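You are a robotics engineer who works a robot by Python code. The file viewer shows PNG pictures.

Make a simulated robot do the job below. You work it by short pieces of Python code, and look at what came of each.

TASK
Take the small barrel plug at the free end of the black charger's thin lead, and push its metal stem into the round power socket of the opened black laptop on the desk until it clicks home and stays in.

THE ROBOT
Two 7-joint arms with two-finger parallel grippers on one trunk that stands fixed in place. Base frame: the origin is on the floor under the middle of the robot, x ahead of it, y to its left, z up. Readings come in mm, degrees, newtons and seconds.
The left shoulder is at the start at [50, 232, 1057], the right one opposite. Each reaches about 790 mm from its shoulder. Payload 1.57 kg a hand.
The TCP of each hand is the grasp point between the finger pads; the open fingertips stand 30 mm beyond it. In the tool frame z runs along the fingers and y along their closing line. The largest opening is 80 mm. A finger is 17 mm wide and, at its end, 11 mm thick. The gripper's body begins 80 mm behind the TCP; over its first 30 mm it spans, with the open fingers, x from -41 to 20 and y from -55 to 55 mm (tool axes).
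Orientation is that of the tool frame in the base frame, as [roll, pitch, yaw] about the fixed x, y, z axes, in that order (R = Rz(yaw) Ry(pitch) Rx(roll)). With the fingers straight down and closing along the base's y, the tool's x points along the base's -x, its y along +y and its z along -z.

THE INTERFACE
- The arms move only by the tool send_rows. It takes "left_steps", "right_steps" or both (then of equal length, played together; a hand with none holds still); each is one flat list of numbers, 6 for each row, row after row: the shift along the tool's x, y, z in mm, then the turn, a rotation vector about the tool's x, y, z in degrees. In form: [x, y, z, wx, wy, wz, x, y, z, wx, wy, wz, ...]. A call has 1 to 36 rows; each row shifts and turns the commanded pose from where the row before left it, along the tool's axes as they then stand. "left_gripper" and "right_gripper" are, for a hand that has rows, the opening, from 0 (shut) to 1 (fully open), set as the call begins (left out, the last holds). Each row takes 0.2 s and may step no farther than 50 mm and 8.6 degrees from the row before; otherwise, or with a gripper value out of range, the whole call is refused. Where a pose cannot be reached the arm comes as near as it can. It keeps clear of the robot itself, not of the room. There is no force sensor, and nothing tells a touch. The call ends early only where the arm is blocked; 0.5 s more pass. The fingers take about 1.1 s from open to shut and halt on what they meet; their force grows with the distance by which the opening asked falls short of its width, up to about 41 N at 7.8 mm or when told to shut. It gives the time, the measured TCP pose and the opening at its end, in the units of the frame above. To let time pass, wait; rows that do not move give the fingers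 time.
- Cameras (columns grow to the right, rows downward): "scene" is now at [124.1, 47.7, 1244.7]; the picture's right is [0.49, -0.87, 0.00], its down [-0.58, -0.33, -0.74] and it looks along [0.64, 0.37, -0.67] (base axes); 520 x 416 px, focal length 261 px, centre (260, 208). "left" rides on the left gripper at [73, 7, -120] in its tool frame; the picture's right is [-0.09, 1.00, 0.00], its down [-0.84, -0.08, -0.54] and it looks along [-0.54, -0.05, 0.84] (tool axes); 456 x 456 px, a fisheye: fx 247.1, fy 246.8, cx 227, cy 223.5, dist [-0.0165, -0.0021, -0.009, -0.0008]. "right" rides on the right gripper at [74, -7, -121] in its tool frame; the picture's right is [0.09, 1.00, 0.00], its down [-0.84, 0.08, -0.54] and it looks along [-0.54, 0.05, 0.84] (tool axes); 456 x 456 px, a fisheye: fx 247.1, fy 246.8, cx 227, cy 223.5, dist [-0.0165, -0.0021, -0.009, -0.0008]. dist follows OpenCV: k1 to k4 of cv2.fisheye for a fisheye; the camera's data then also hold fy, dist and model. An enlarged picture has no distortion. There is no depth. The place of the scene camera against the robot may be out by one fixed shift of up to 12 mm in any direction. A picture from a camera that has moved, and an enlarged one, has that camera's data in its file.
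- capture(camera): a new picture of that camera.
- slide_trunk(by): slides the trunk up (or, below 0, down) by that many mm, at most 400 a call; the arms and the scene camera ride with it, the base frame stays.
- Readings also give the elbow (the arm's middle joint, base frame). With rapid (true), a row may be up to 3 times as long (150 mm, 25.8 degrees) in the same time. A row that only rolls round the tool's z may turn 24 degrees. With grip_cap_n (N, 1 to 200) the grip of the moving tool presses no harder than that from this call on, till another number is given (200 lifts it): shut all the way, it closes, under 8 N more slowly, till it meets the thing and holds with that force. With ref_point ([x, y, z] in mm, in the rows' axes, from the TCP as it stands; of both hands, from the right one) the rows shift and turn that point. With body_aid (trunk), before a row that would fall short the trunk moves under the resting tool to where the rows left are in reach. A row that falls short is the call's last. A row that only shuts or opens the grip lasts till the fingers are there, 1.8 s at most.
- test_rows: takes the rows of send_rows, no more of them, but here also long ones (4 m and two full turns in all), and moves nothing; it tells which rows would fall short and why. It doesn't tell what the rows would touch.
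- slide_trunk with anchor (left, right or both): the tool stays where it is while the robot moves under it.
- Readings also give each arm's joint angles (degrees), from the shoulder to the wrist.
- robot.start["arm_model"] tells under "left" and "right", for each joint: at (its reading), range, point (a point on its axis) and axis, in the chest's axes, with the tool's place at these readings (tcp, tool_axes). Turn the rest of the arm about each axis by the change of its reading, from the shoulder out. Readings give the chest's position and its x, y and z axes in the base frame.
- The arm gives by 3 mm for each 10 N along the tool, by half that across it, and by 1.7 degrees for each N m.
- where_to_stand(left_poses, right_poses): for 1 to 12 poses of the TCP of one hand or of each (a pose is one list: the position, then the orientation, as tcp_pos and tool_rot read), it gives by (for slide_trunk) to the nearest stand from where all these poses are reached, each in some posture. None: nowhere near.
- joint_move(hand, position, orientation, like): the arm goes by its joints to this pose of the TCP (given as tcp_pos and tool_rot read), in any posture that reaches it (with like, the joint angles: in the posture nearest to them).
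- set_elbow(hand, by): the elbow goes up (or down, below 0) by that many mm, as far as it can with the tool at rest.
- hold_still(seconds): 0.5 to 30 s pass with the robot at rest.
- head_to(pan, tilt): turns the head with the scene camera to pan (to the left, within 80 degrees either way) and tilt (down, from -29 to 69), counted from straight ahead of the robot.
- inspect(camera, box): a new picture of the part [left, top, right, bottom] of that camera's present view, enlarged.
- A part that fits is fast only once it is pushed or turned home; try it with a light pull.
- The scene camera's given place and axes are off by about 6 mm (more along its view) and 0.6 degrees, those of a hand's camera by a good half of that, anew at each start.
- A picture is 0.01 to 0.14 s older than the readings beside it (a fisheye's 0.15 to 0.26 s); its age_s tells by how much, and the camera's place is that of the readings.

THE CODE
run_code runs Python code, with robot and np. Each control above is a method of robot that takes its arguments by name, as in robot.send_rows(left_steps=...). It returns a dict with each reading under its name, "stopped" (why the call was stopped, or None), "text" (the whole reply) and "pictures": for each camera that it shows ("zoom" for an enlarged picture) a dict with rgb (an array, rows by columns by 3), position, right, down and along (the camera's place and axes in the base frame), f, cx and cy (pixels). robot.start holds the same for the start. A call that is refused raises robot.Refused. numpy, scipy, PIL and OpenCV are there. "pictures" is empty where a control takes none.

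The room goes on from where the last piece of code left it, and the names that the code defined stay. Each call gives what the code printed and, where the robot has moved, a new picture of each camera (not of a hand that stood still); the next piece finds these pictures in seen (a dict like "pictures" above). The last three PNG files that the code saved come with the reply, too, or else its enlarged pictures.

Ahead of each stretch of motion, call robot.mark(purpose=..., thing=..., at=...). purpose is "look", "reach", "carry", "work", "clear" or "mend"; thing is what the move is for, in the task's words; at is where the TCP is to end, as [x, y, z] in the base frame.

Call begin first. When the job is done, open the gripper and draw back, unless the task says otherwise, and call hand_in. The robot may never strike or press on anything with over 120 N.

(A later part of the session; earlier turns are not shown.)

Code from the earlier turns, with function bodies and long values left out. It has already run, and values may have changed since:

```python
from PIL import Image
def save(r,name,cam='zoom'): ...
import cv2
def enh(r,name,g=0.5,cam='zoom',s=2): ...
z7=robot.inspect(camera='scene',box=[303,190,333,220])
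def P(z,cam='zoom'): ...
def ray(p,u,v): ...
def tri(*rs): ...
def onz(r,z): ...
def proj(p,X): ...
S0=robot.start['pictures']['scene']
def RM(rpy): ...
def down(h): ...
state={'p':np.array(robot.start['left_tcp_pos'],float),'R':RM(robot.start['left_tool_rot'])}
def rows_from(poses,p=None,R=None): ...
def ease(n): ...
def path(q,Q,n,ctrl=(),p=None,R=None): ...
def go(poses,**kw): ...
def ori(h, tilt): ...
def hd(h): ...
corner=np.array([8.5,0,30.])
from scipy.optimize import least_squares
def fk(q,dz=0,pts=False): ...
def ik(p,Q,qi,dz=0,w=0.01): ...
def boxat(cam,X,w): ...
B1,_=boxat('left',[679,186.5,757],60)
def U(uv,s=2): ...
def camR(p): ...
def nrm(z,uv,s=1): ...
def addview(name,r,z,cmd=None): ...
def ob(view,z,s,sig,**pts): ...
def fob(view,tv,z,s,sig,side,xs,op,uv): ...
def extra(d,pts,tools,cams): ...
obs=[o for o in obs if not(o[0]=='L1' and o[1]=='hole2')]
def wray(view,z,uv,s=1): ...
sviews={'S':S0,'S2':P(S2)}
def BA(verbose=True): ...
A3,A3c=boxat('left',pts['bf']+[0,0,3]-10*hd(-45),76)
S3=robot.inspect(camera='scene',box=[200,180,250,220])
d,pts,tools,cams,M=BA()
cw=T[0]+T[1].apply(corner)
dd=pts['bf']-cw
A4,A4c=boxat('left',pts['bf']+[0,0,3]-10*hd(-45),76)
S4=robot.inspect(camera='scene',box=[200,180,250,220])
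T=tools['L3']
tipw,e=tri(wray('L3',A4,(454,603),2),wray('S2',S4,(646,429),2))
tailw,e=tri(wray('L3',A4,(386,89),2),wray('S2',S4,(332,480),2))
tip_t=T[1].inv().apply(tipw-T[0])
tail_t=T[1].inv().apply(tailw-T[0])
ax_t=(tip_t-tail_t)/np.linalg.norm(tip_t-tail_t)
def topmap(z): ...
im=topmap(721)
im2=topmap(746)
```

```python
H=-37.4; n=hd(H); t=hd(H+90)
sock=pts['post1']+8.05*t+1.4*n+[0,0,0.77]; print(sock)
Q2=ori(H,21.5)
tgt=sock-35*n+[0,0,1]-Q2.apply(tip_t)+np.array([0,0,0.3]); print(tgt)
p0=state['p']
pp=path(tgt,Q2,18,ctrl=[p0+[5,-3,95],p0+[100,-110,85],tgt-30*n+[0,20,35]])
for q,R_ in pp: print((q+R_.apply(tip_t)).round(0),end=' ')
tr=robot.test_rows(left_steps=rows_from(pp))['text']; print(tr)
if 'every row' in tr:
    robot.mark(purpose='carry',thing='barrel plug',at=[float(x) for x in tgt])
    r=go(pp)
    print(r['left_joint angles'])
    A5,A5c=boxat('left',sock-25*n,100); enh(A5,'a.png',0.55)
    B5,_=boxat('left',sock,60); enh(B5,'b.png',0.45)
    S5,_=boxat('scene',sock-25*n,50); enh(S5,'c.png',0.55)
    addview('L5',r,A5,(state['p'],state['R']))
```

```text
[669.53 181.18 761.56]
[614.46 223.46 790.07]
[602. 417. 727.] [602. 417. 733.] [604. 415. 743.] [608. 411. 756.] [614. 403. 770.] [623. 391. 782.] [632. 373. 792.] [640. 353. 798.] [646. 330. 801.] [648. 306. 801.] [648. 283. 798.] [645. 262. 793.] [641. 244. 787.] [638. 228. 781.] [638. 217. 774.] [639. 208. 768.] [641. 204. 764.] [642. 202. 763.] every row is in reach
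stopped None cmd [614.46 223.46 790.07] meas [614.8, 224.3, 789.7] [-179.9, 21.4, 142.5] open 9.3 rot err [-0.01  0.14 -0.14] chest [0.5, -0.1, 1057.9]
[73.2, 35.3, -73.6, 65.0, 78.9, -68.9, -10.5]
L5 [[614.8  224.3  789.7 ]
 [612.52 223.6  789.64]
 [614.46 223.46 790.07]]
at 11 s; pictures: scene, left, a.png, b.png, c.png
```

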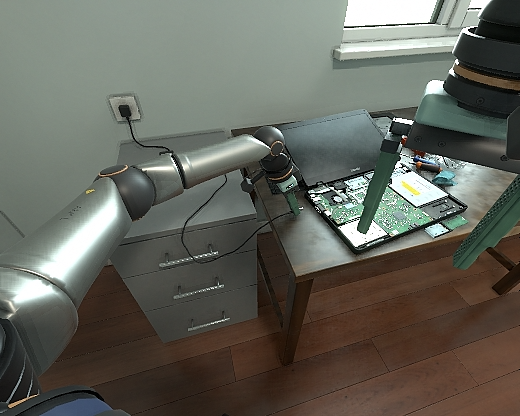

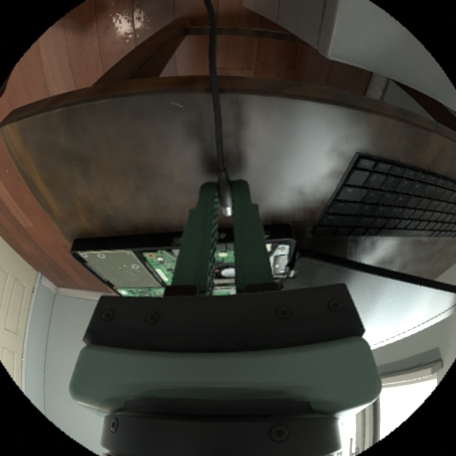

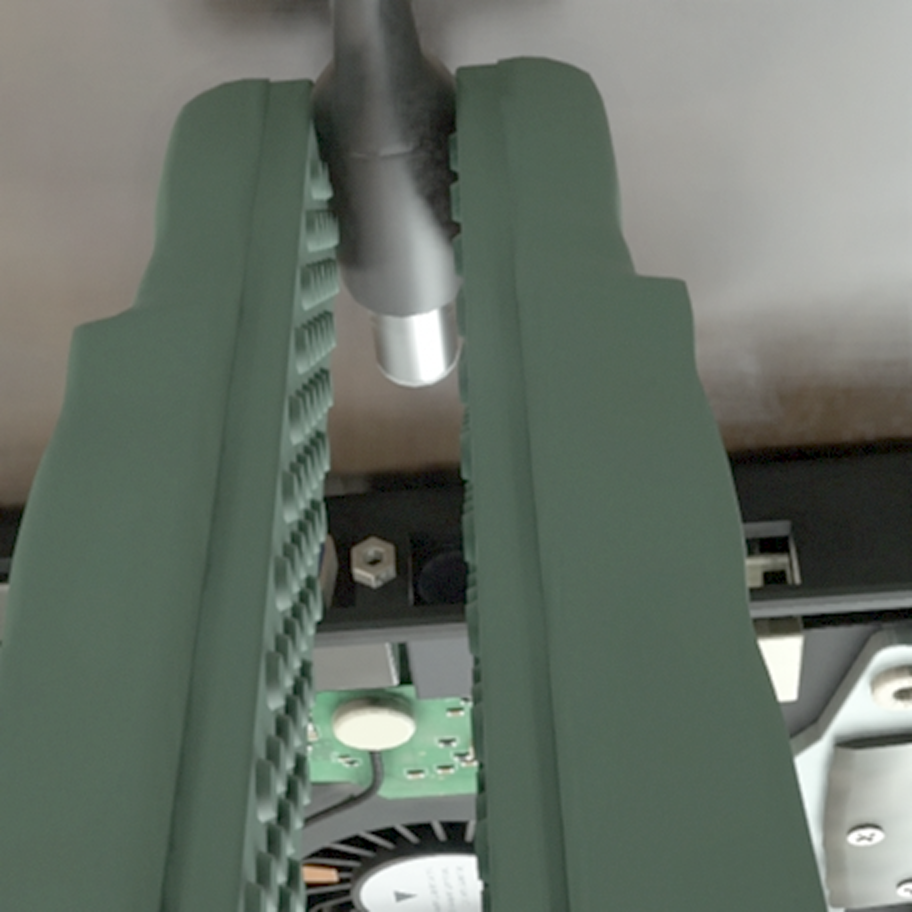

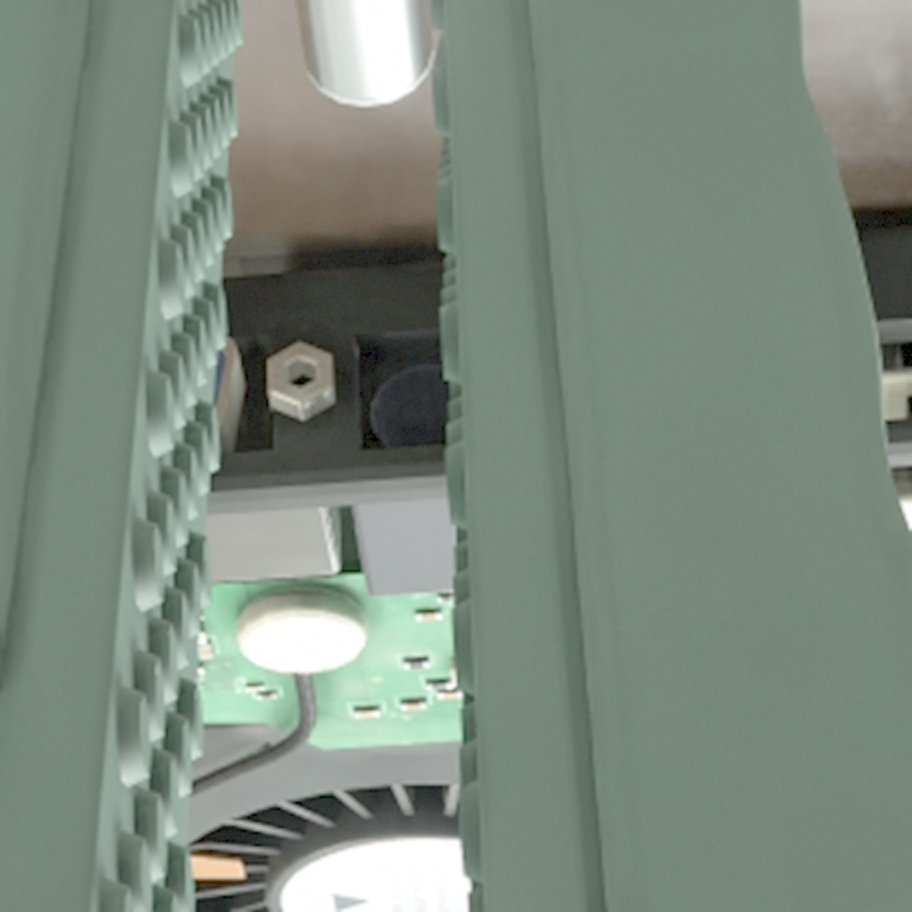

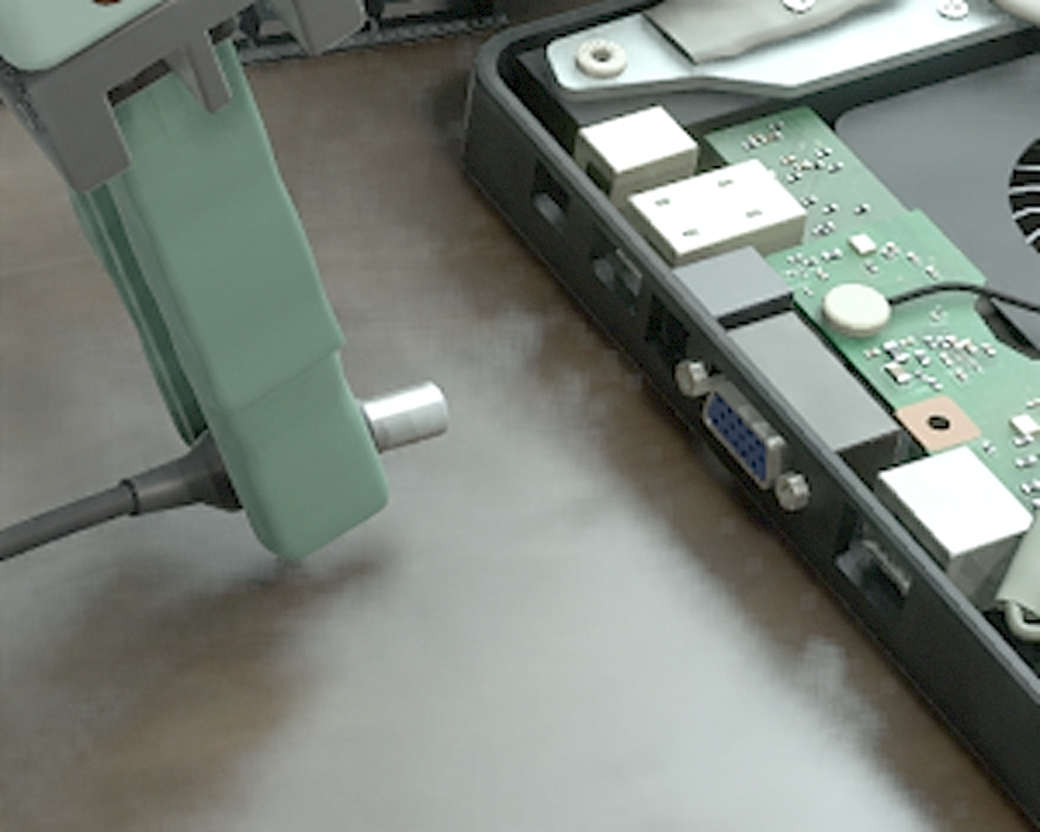

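```python
def stretch(z,name,top=255,g=0.6,s=2,crop=None):
    a=P(z)['rgb'].astype(np.float32)
    if crop: a=a[crop[1]:crop[3],crop[0]:crop[2]]
    a=((a/top).clip(0,1)**g*255).astype(np.uint8); Image.fromarray(cv2.resize(a,None,fx=s,fy=s,interpolation=cv2.INTER_CUBIC)).save(name)
def avgzoom(cam,X,w,N=4):
    z,c=boxat(cam,X,w); p=dict(P(z)); acc=[p['rgb'].astype(np.float32)]
    for i in range(N-1): acc.append(P(boxat(cam,X,w)[0])['rgb'].astype(np.float32))
    p['rgb']=np.mean(acc,0); p['sd']=np.std(acc,0).mean(); return p
C5=avgzoom('left',sock+[0,0,0]-3*t-6*n,24); stretch(C5,'a.png',110,0.6); print(C5['sd'])
D5=avgzoom('scene',sock-3*t,15); stretch(D5,'b.png',90,0.6); print(D5['sd'])
E5,_=boxat('left',sock-52*n,60); enh(E5,'c.png',0.6)
```

```text
2.8912952
0.6177368
at 11 s; pictures: a.png, b.png, c.png
```

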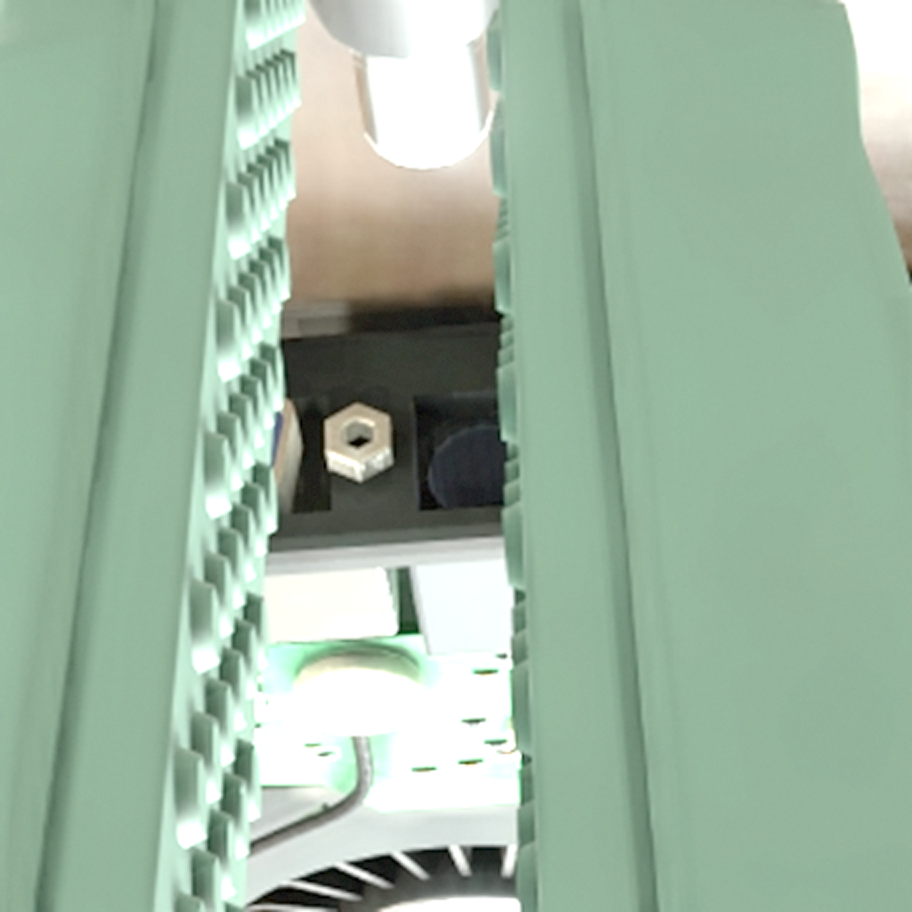

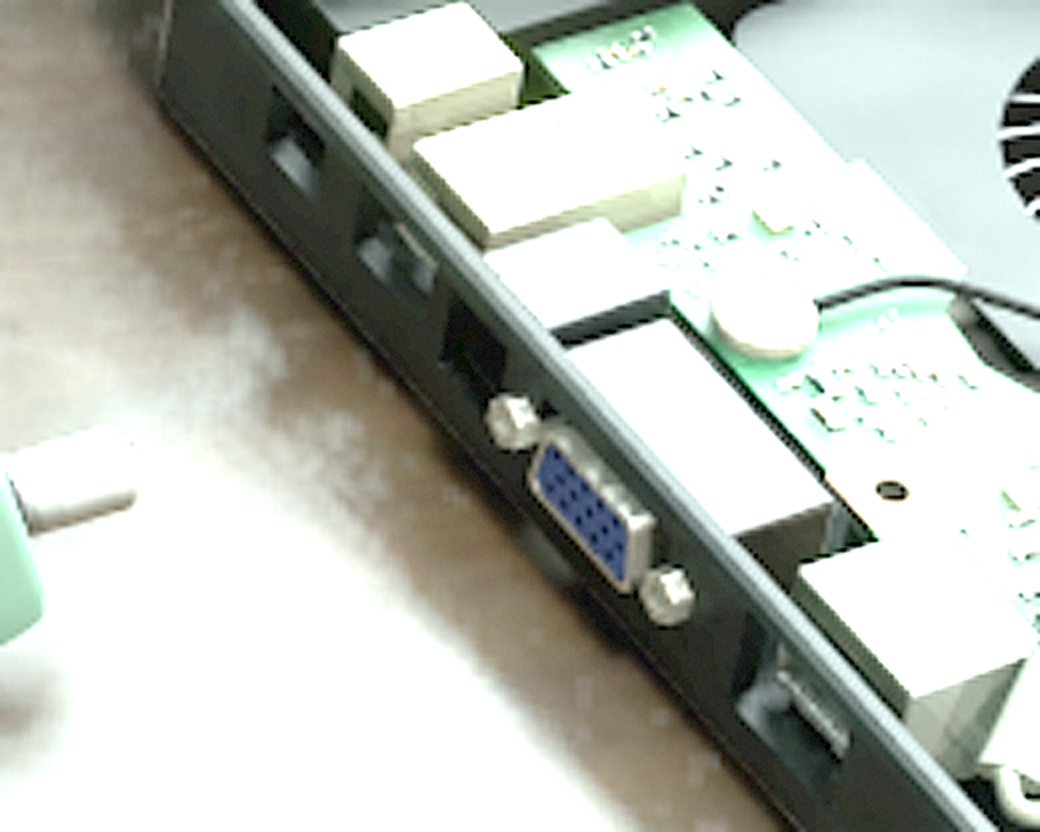

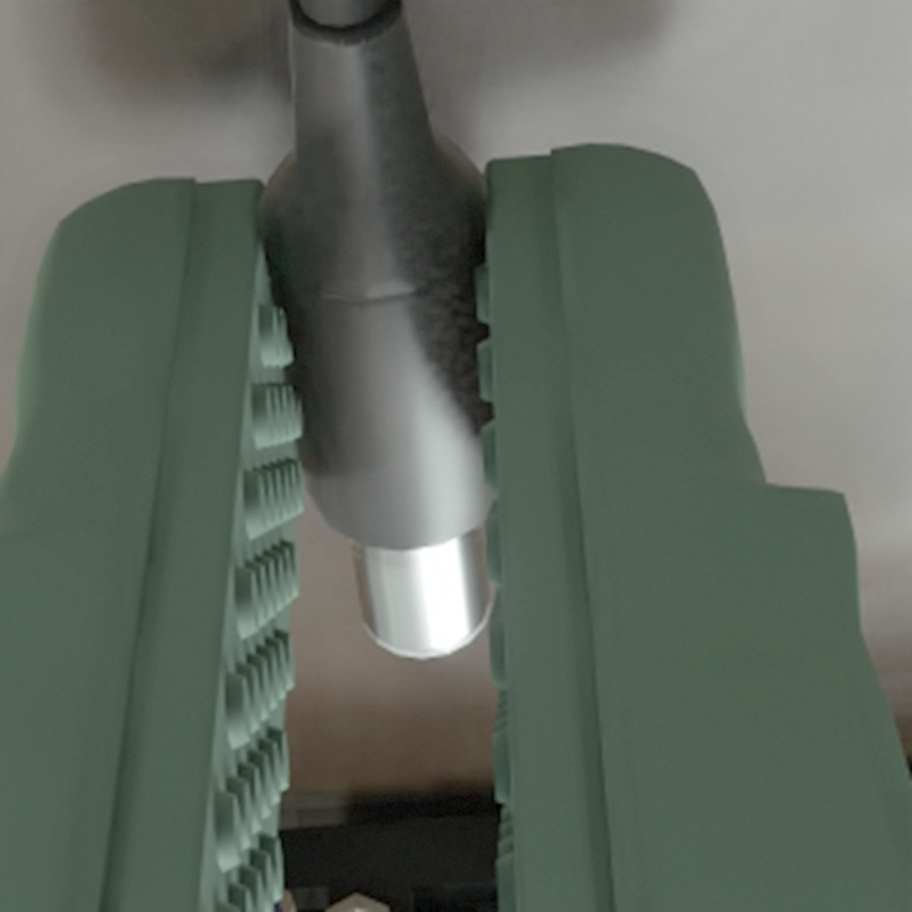

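```python
def crop(z,name,box,top,g,s):
    a=P(z)['rgb'].astype(np.float32)[box[1]:box[3],box[0]:box[2]]
    a=((a/top).clip(0,1)**g*255).astype(np.uint8); a=cv2.resize(a,None,fx=s,fy=s,interpolation=cv2.INTER_CUBIC)
    Image.fromarray(a).save(name); return a
crop(C5,'a.png',[150,180,270,290],50,0.8,8)
crop(D5,'b.png',[200,125,300,235],45,0.8,8)
F5=avgzoom('scene',sock-45*n,15); crop(F5,'c.png',[100,100,420,320],255,0.7,3)
pass
```

```text
at 11 s; pictures: a.png, b.png, c.png
```

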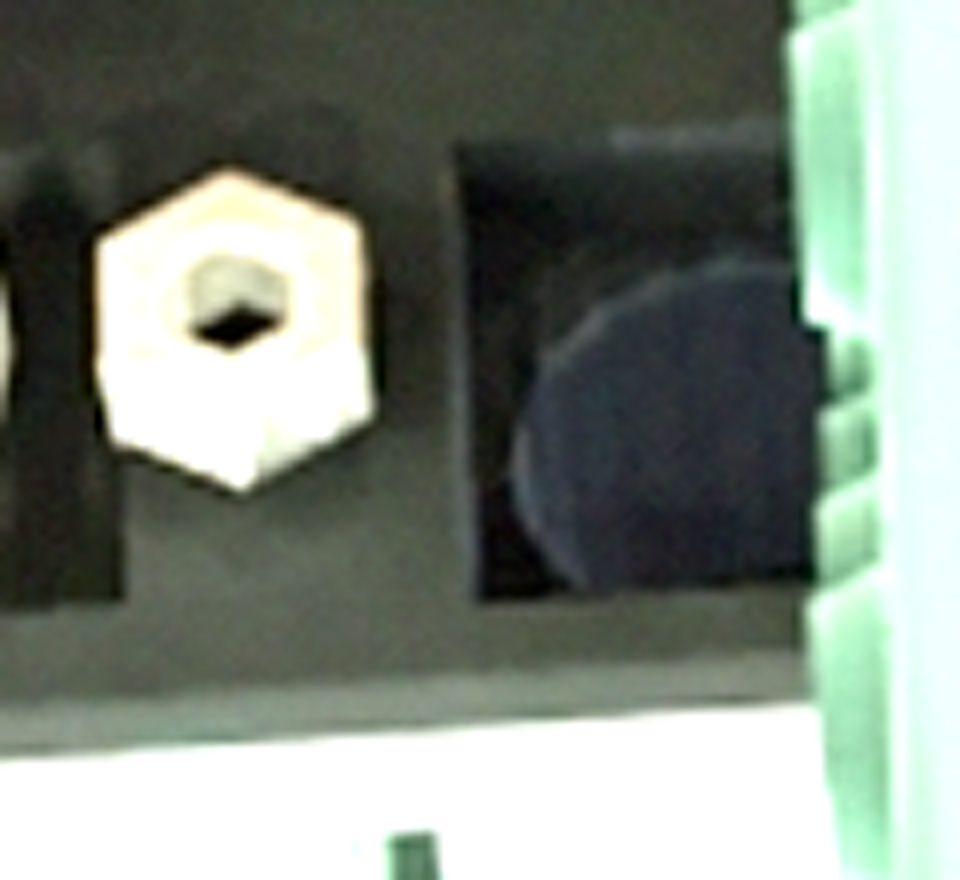

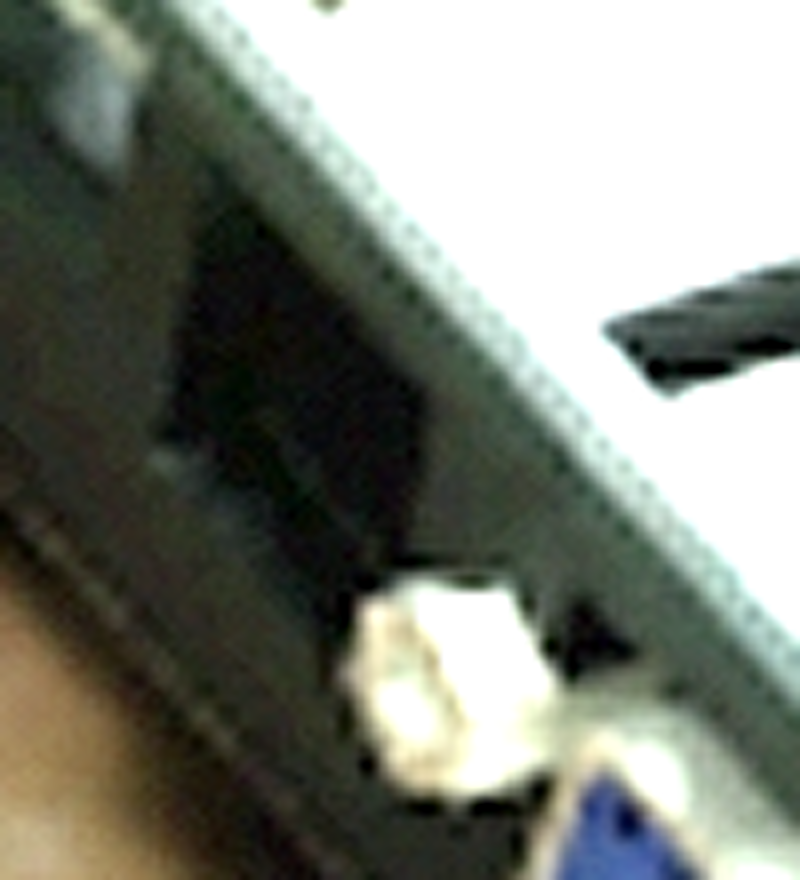

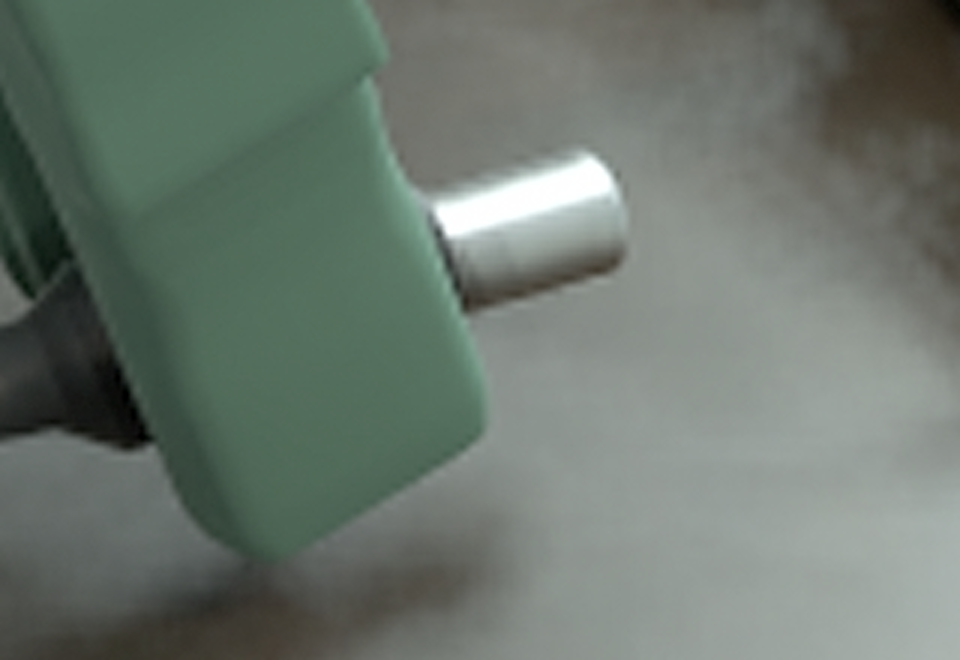

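```python
def obc(view,z,o,s,sig,**pp):
    for k,uv in pp.items():
        u=U(uv,s); obs.append((view,k,nrm(z,(u[0]+o[0],u[1]+o[1])),sig/s/P(z)['f']))
sviews['S5']=P(S5)
obc('L5',C5,(150,180),8,8,post1=(236,300),cUF=(477,603))
obc('L5',C5,(150,180),8,16,cLF=(452,132))
obc('S5',D5,(200,125),8,12,post1=(402,690),cUF=(432,388),cUR=(208,158),cLR=(150,455))
obc('L1',B1,(130,165),7,8,cLF=(335,172),cLR=(562,153),cUR=(547,385),cUF=(315,405))
ob('L5',B5,2,4,coin=(303,637))
ob('L5',A5,2,3,screw=(904,689),p1U=(800,585),p1L=(790,520))
ob('L1',B1,2,3,p1U=(647,417),p1L=(648,362))
ob('S5',D5,2,4,p1U=(276,86),p1L=(268,148),hole1=(892,490),post2=(659,597))
ob('S5',S5,2,3,screw=(601,53),coin=(856,306),tail5=(130,497))
ob('L5',E5,2,4,tip5=(426,603),tail5=(346,0))
obc('S5',F5,(100,100),3,4,tip5=(601,211))
d,pts,tools,cams,M=BA()
print('tip dir A4 vs E5 (mm at 190)',190*(nrm(A4,(454,603),2)-nrm(E5,(426,603),2)),190*(nrm(A4,(386,89),2)-nrm(E5,(346,0),2)))
for a,b in [('p1U','cUF'),('post1','post2'),('p1L','cLF')]:
    v=pts[a]-pts[b]; print(a,b,np.degrees(np.arctan2(v[1],v[0]))-90,v)
for k in ['cUF','cUR','cLF','cLR','tip5','tail5']:
    v=pts[k]-pts['post1']; print(k,'n %.2f t %.2f z %.2f'%(v@n,v@t,v[2]))
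T=tools['L5']; print(T[1].inv().apply(pts['tip5']-T[0]),T[1].inv().apply(pts['tail5']-T[0]),tip_t,tail_t)
```

```text
cost 25.45212401738811 n 307
M [ 2.22  1.08 -8.13 -0.18  0.14 -0.38]
SS [-1.06 -3.78  1.54 -0.17 -0.06  0.1 ]
R [-0.58  0.69 -3.69  0.21 -0.37 -0.12]
fg [-0.45  0.86]
L0 [-0.07 -0.06  0.05 -0.01 -0.   -0.01]
L1 [ 0.13 -0.24 -0.07 -0.04 -0.01  0.06]
L2 [-0.39  0.16 -0.17  0.01  0.01  0.  ]
L3 [ 0.64  0.4   0.57  0.   -0.01  0.  ]
L5 [-0.23 -0.24 -0.21  0.    0.02 -0.01]
S [-0.03  0.2   0.08]
S2 [ 0.02 -0.08 -0.1 ]
S5 [-0.01 -0.16  0.03]
sd M [0.43 0.39 0.79 0.12 0.12 0.13]
bf [592.24 425.14 725.25] [0.48 0.43 0.52]
cLF [667.34 177.84 756.81] [1.06 1.09 1.05]
cLR [672.49 184.99 757.14] [0.84 0.72 0.86]
cUF [667.48 177.92 765.96] [0.81 0.73 0.83]
cUR [672.57 184.9  765.95] [0.84 0.73 0.85]
coin [681.3  159.82 767.39] [0.87 0.76 0.87]
fan [727.36 128.96 762.28] [1.12 0.97 1.03]
hole1 [666.77 143.13 765.64] [0.89 0.79 0.93]
hole2 [634.48 102.27 766.1 ] [1.87 0.89 1.96]
p1L [691.16 208.55 758.63] [0.89 0.68 0.86]
p1U [691.15 208.61 766.19] [0.89 0.68 0.85]
post1 [663.75 176.24 761.09] [0.79 0.72 0.83]
post2 [649.3  156.77 761.11] [0.84 0.78 0.91]
screw [711.14 207.95 770.21] [0.91 0.67 0.83]
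tail [568.43 448.94 725.52] [0.46 0.42 0.53]
tail5 [604.77 230.28 762.62] [0.75 0.64 0.96]
tip [600.6  416.61 725.58] [0.49 0.43 0.53]
tip5 [641.24 202.44 761.68] [0.78 0.66 0.85]
big [('L0', 'tip', 2.1), ('R', 'fan', 2.5)]
tip dir A4 vs E5 (mm at 190) [-0.09  0.46  0.02] [-0.11  0.19  0.04]
p1U cUF -37.641725749679125 [23.67 30.69  0.23]
post1 post2 -36.57649225907974 [14.44 19.47 -0.02]
p1L cLF -37.78848147176174 [23.81 30.71  1.82]
cUF n 1.95 t 3.60 z 4.87
cUR n 1.75 t 12.23 z 4.86
cLF n 1.89 t 3.45 z -4.28
cLR n 1.63 t 12.26 z -3.95
tip5 n -33.80 t 7.14 z 0.59
tail5 n -79.67 t 7.11 z 1.54
[-22.09   0.06  38.66] [20.26 -0.05 21.01] [-22.06  -0.14  37.93] [20.42 -0.16 20.5 ]
at 11 s; pictures: none, as the robot has not moved
```

```python
H=-37.55; n=hd(H); t=hd(H+90); ez=np.array([0,0,1.])
sock=np.mean([pts[k] for k in ['cUF','cUR','cLF','cLR']],0); print(sock)
hp=[(512,460),(545,365),(600,315),(680,275),(760,260),(530,530),(575,590)]
def hres(x):
    c=sock+x[0]*t+x[1]*n; o=[]
    for uv in hp:
        u=U(uv,8); a,b=wray('L5',C5,(u[0]+150,u[1]+180)); X=a+b*((c-a)@n)/(b@n); o.append(np.linalg.norm(X-c)-x[2])
    return o
s=least_squares(hres,[0,1.5,3.7]); print('hole dt,depth,r',s.x,s.fun)
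T=tools['L5']; tip_t=T[1].inv().apply(pts['tip5']-T[0])
Q3=ori(H,22.3)
dR=Q3*state['R'].inv()
# true tool now T; command the same change
Ttrue_R=dR*T[1]; Ttrue_p=sock-3.5*n-Ttrue_R.apply(tip_t)
tgt=state['p']+(Ttrue_p-T[0]); print(tgt,tgt-state['p'])
robot.mark(purpose='carry',thing='barrel plug',at=[float(x) for x in tgt])
r=go(path(tgt,Q3,6))
C6=avgzoom('left',sock-6*n,24); stretch(C6,'a.png',200,0.5)
D6=avgzoom('scene',sock-8*n,15); stretch(D6,'b.png',200,0.5)
addview('L6',r,C6,(state['p'],state['R']))
```

```text
[669.97 181.41 761.46]
hole dt,depth,r [0.02 3.36 3.77] [ 0.06  0.03 -0.06 -0.05  0.06 -0.01 -0.03]
[640.17 204.86 789.36] [ 25.71 -18.59  -0.7 ]
stopped None cmd [640.17 204.86 789.36] meas [640.2, 204.0, 789.0] [180.0, 21.9, 142.4] open 9.3 rot err [ 0.24  0.32 -0.05] chest [0.5, -0.1, 1057.9]
L6 [[640.2  204.   789.  ]
 [639.58 203.21 788.92]
 [640.17 204.86 789.36]]
at 13 s; pictures: scene, left, a.png, b.png
```

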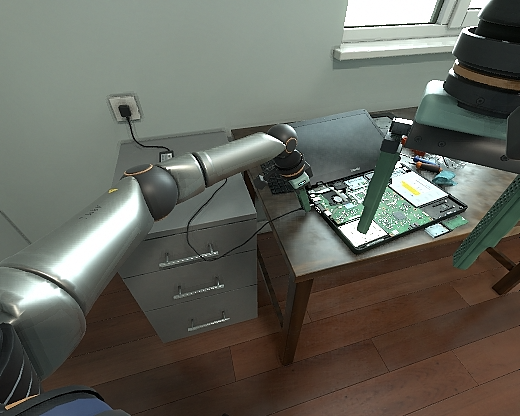

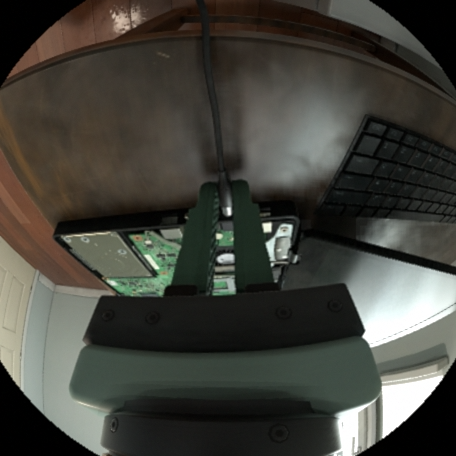

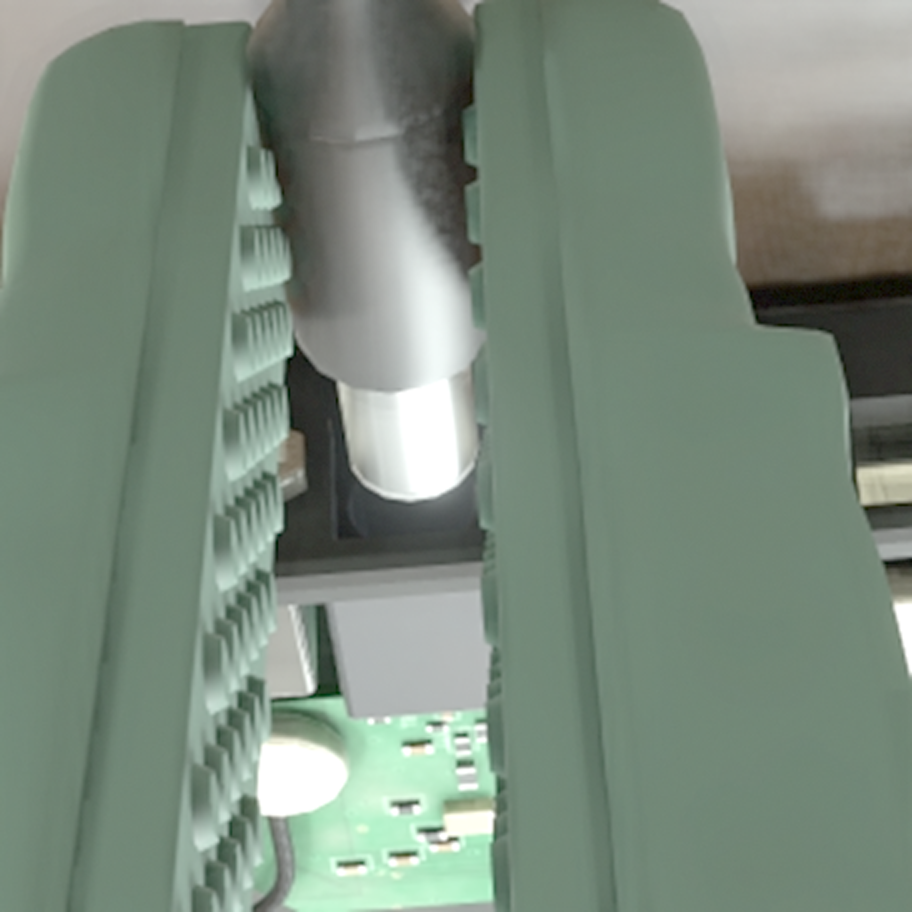

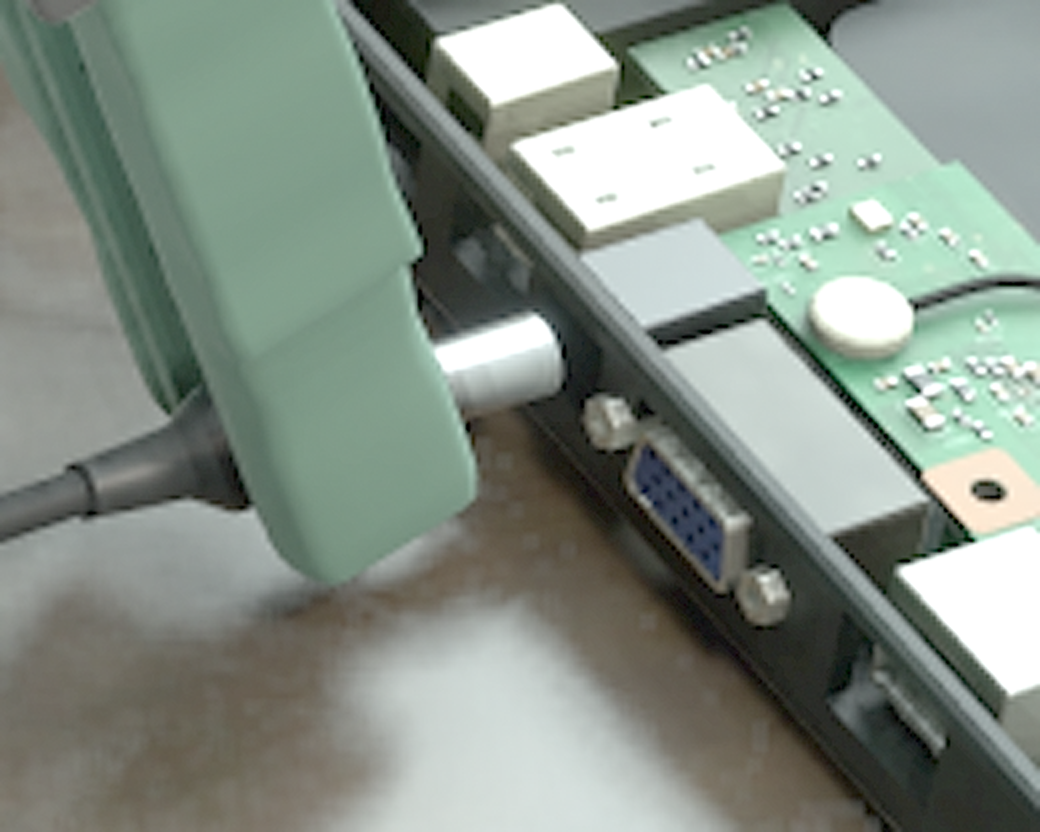

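```python
def two(z,name,box,s,tops=(60,255),g=(0.8,0.8)):
    A=[crop(z,name,box,tp,gg,s) for tp,gg in zip(tops,g)]
    Image.fromarray(np.hstack(A)).save(name)
crop(C6,'a.png',[140,180,260,300],70,0.7,8)
crop(C6,'b.png',[140,180,260,300],255,0.7,8)
crop(D6,'c.png',[210,125,330,235],255,0.6,8)
print(P(D6)['position'],P(D5)['position'],P(D6)['cx'],P(D5)['cx'],P(D6)['cy'],P(D5)['cy'])
```

```text
[ 124.2   47.6 1245.7] [ 124.2   47.6 1245.7] -580.0 -628.0 224.0 224.0
at 13 s; pictures: a.png, b.png, c.png
```

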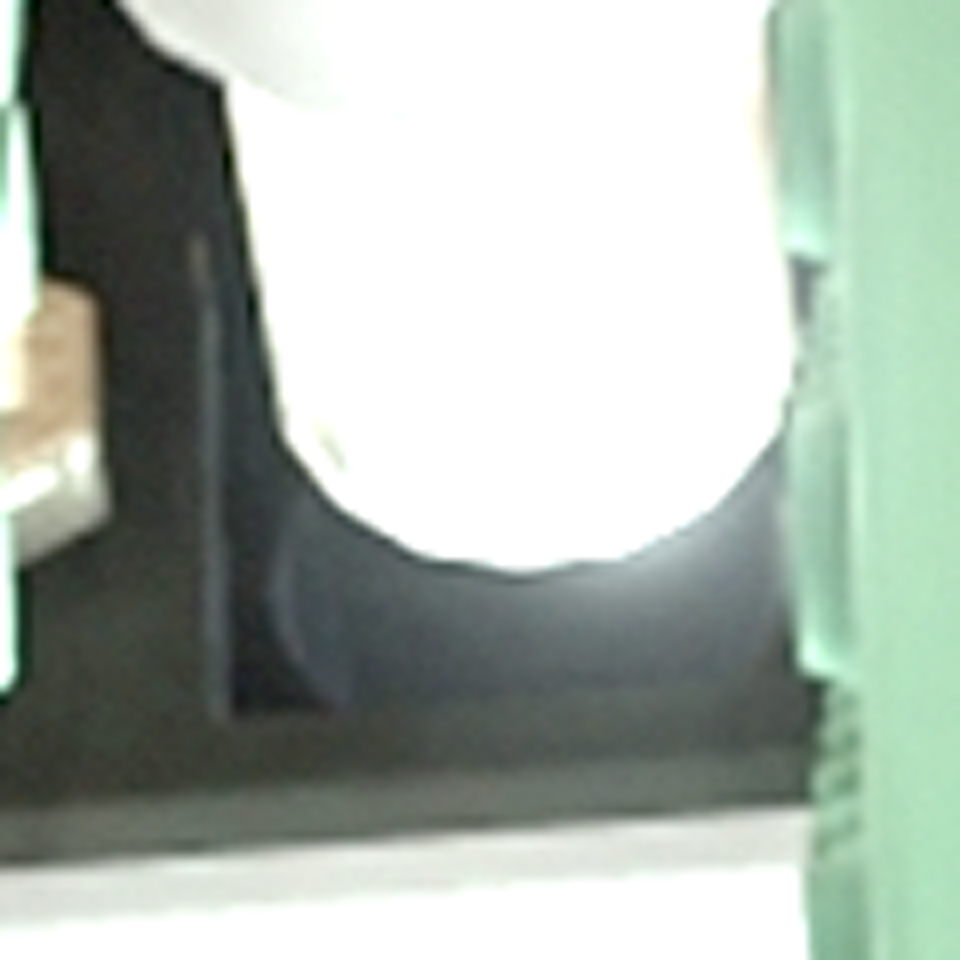

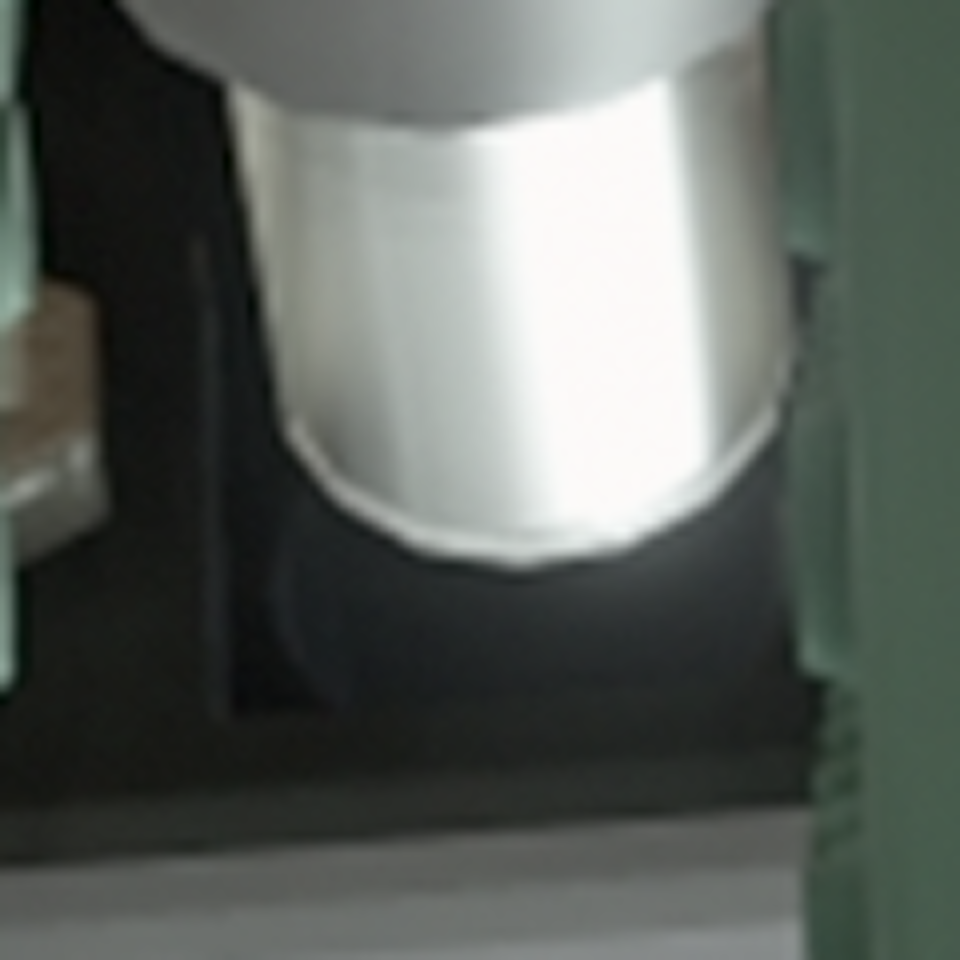

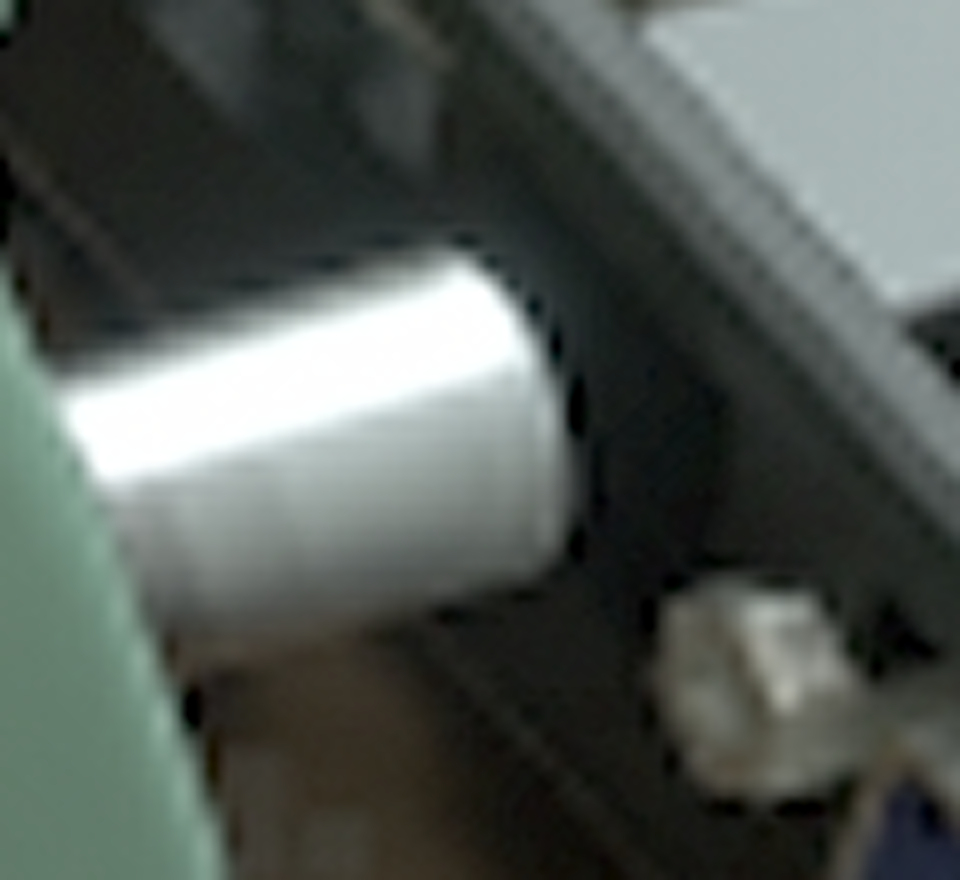

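```python
obc('L6',C6,(140,180),8,6,cUF=(229,718))
obc('L6',C6,(140,180),8,14,cLF=(203,232))
# small board features shared by both hand views and the scene
ob('L6',C6,2,2.5,ca=(417,747),cb=(404,807),cc=(402,858),cd=(351,868),bxF=(347,718))
ob('L5',B5,2,2.5,ca=(428,614),cb=(415,661),cc=(412,703),cd=(367,711),bxF=(372,596))
ob('S5',D6,2,3,bxF=(765,292))
d,pts,tools,cams,M=BA(False)
sock=np.mean([pts[k] for k in ['cUF','cUR','cLF','cLR']],0); print(sock)
s=least_squares(hres,[0,1.5,3.7]); print('hole dt,depth,r',s.x)
def cray(view,z,o,s,uv):
    u=U(uv,s); return wray(view,z,(u[0]+o[0],u[1]+o[1]))
RA=[cray('L6',C6,(140,180),8,uv) for uv in [(283,432),(330,500),(420,553),(525,570),(630,548),(715,497),(778,425)]]
RB=[cray('S5',D6,(210,125),8,uv) for uv in [(455,250),(497,285),(537,340),(565,420),(577,490),(562,552)]]
SA=[cray('L6',C6,(140,180),8,uv) for uv in [(226,100),(262,330),(795,320)]]
SB=[cray('S5',D6,(210,125),8,uv) for uv in [(400,258),(250,305),(480,598),(400,620)]]
th=np.linspace(0,2*np.pi,720)
def cres(x):
    c=sock+x[0]*n+x[1]*t+x[2]*ez; C=c+(x[3]-0.15)*(np.outer(np.cos(th),t)+np.outer(np.sin(th),ez)); o=[]
    for a,b in RA+RB:
        X=a+b*((c-a)@n)/(b@n); dist=np.linalg.norm(np.cross(C-a,b),axis=1).min()
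        o.append(dist*np.sign(np.linalg.norm(X-c)-(x[3]-.15)))
    for a,b in SA+SB:
        m=np.cross(b,n); m/=np.linalg.norm(m); o.append(abs((c-a)@m)-x[3])
    return o
s=least_squares(cres,[-3.5,0,0,3.5],diff_step=None,x_scale=1,jac='3-point'); print('tip n,t,z,r',s.x,s.fun)
print('hole edges in L6',[((lambda a,b:(a+b*((sock+3.3*n-a)@n)/(b@n)-sock))(*cray('L6',C6,(140,180),8,uv))@t).round(2) for uv in [(270,590),(782,560)]])
T=tools['L6']; v=T[0]+T[1].apply(tip_t)-sock; print('via tool',v@n,v@t,v[2], T[1].as_euler('xyz',degrees=True))
tl,e=tri(wray('S5',D6,(82,490),2),(cams['L6'][0],cams['L6'][1]@nrm(E5,(346,0),2))); v=tl-sock; print('tail',v@n,v@t,v[2],e)
```

```text
[669.85 181.08 761.4 ]
hole dt,depth,r [-0.01  3.27  3.77]
tip n,t,z,r [-2.82  0.47  0.95  3.75] [ 0.09 -0.03 -0.11 -0.12 -0.15 -0.15 -0.01  0.22  0.03  0.05  0.02  0.1
  0.06  0.   -0.   -0.03  0.11  0.07 -0.02 -0.07]
hole edges in L6 [np.float64(-3.87), np.float64(3.61)]
via tool -2.6270932376158194 0.5268581495671539 0.275096153577465 [179.98  22.12 142.46]
tail -48.48517629300372 0.4753559141602417 1.033639587121911 [0.32 0.32]
at 13 s; pictures: none, as the robot has not moved
```

```python
hb=[(372,310),(385,262),(420,225),(480,203),(540,222),(380,355)]
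def hres2(x):
    c=sock+x[0]*t+x[1]*n+x[3]*ez; o=[]
    for a,b in [cray('L5',C5,(150,180),8,uv) for uv in hp]+[cray('L1',B1,(130,165),7,uv) for uv in hb]:
        X=a+b*((c-a)@n)/(b@n); o.append(np.linalg.norm(X-c)-x[2])
    return o
s=least_squares(hres2,[0,3,3.7,0]); print('hole dt,depth,r,dz',s.x,s.fun)
p0=state['p']; R_=state['R']
pp=[(p0+1.2*n-0.5*t-0.6*ez,R_),(p0+3.2*n-0.5*t-0.6*ez,R_),(p0+4.8*n-0.5*t-0.6*ez,R_)]
robot.mark(purpose='work',thing='barrel plug into the power socket',at=[float(x) for x in pp[-1][0]])
r=go(pp)
C7=avgzoom('left',sock-6*n,24); D7=avgzoom('scene',sock-8*n,15)
print(P(C7)['cx'],P(C7)['cy'],P(C6)['cx'],P(C6)['cy'],P(D7)['cx'],P(D7)['cy'],P(D7)['position'])
stretch(C7,'a.png',200,0.5); crop(C7,'b.png',[140,180,260,300],120,0.6,8); crop(D7,'c.png',[210,125,330,235],255,0.5,8)
addview('L7',r,C7,(state['p'],state['R']))
```

```text
hole dt,depth,r,dz [-0.07  3.25  3.81 -0.22] [-0.04 -0.18 -0.33 -0.33 -0.21 -0.02  0.04  0.08  0.34  0.37  0.3   0.07
 -0.09]
stopped None cmd [643.67 201.54 788.76] meas [644.4, 201.0, 789.7] [180.0, 21.9, 142.4] open 9.3 rot err [ 0.24  0.32 -0.05] chest [0.5, -0.1, 1057.9]
193.1 328.1 200.4 300.7 -580.0 224.0 [ 124.1   47.7 1245.7]
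L7 [[644.4  201.   789.7 ]
 [642.16 199.2  788.5 ]
 [643.67 201.54 788.76]]
at 14 s; pictures: scene, left, a.png, b.png, c.png
```

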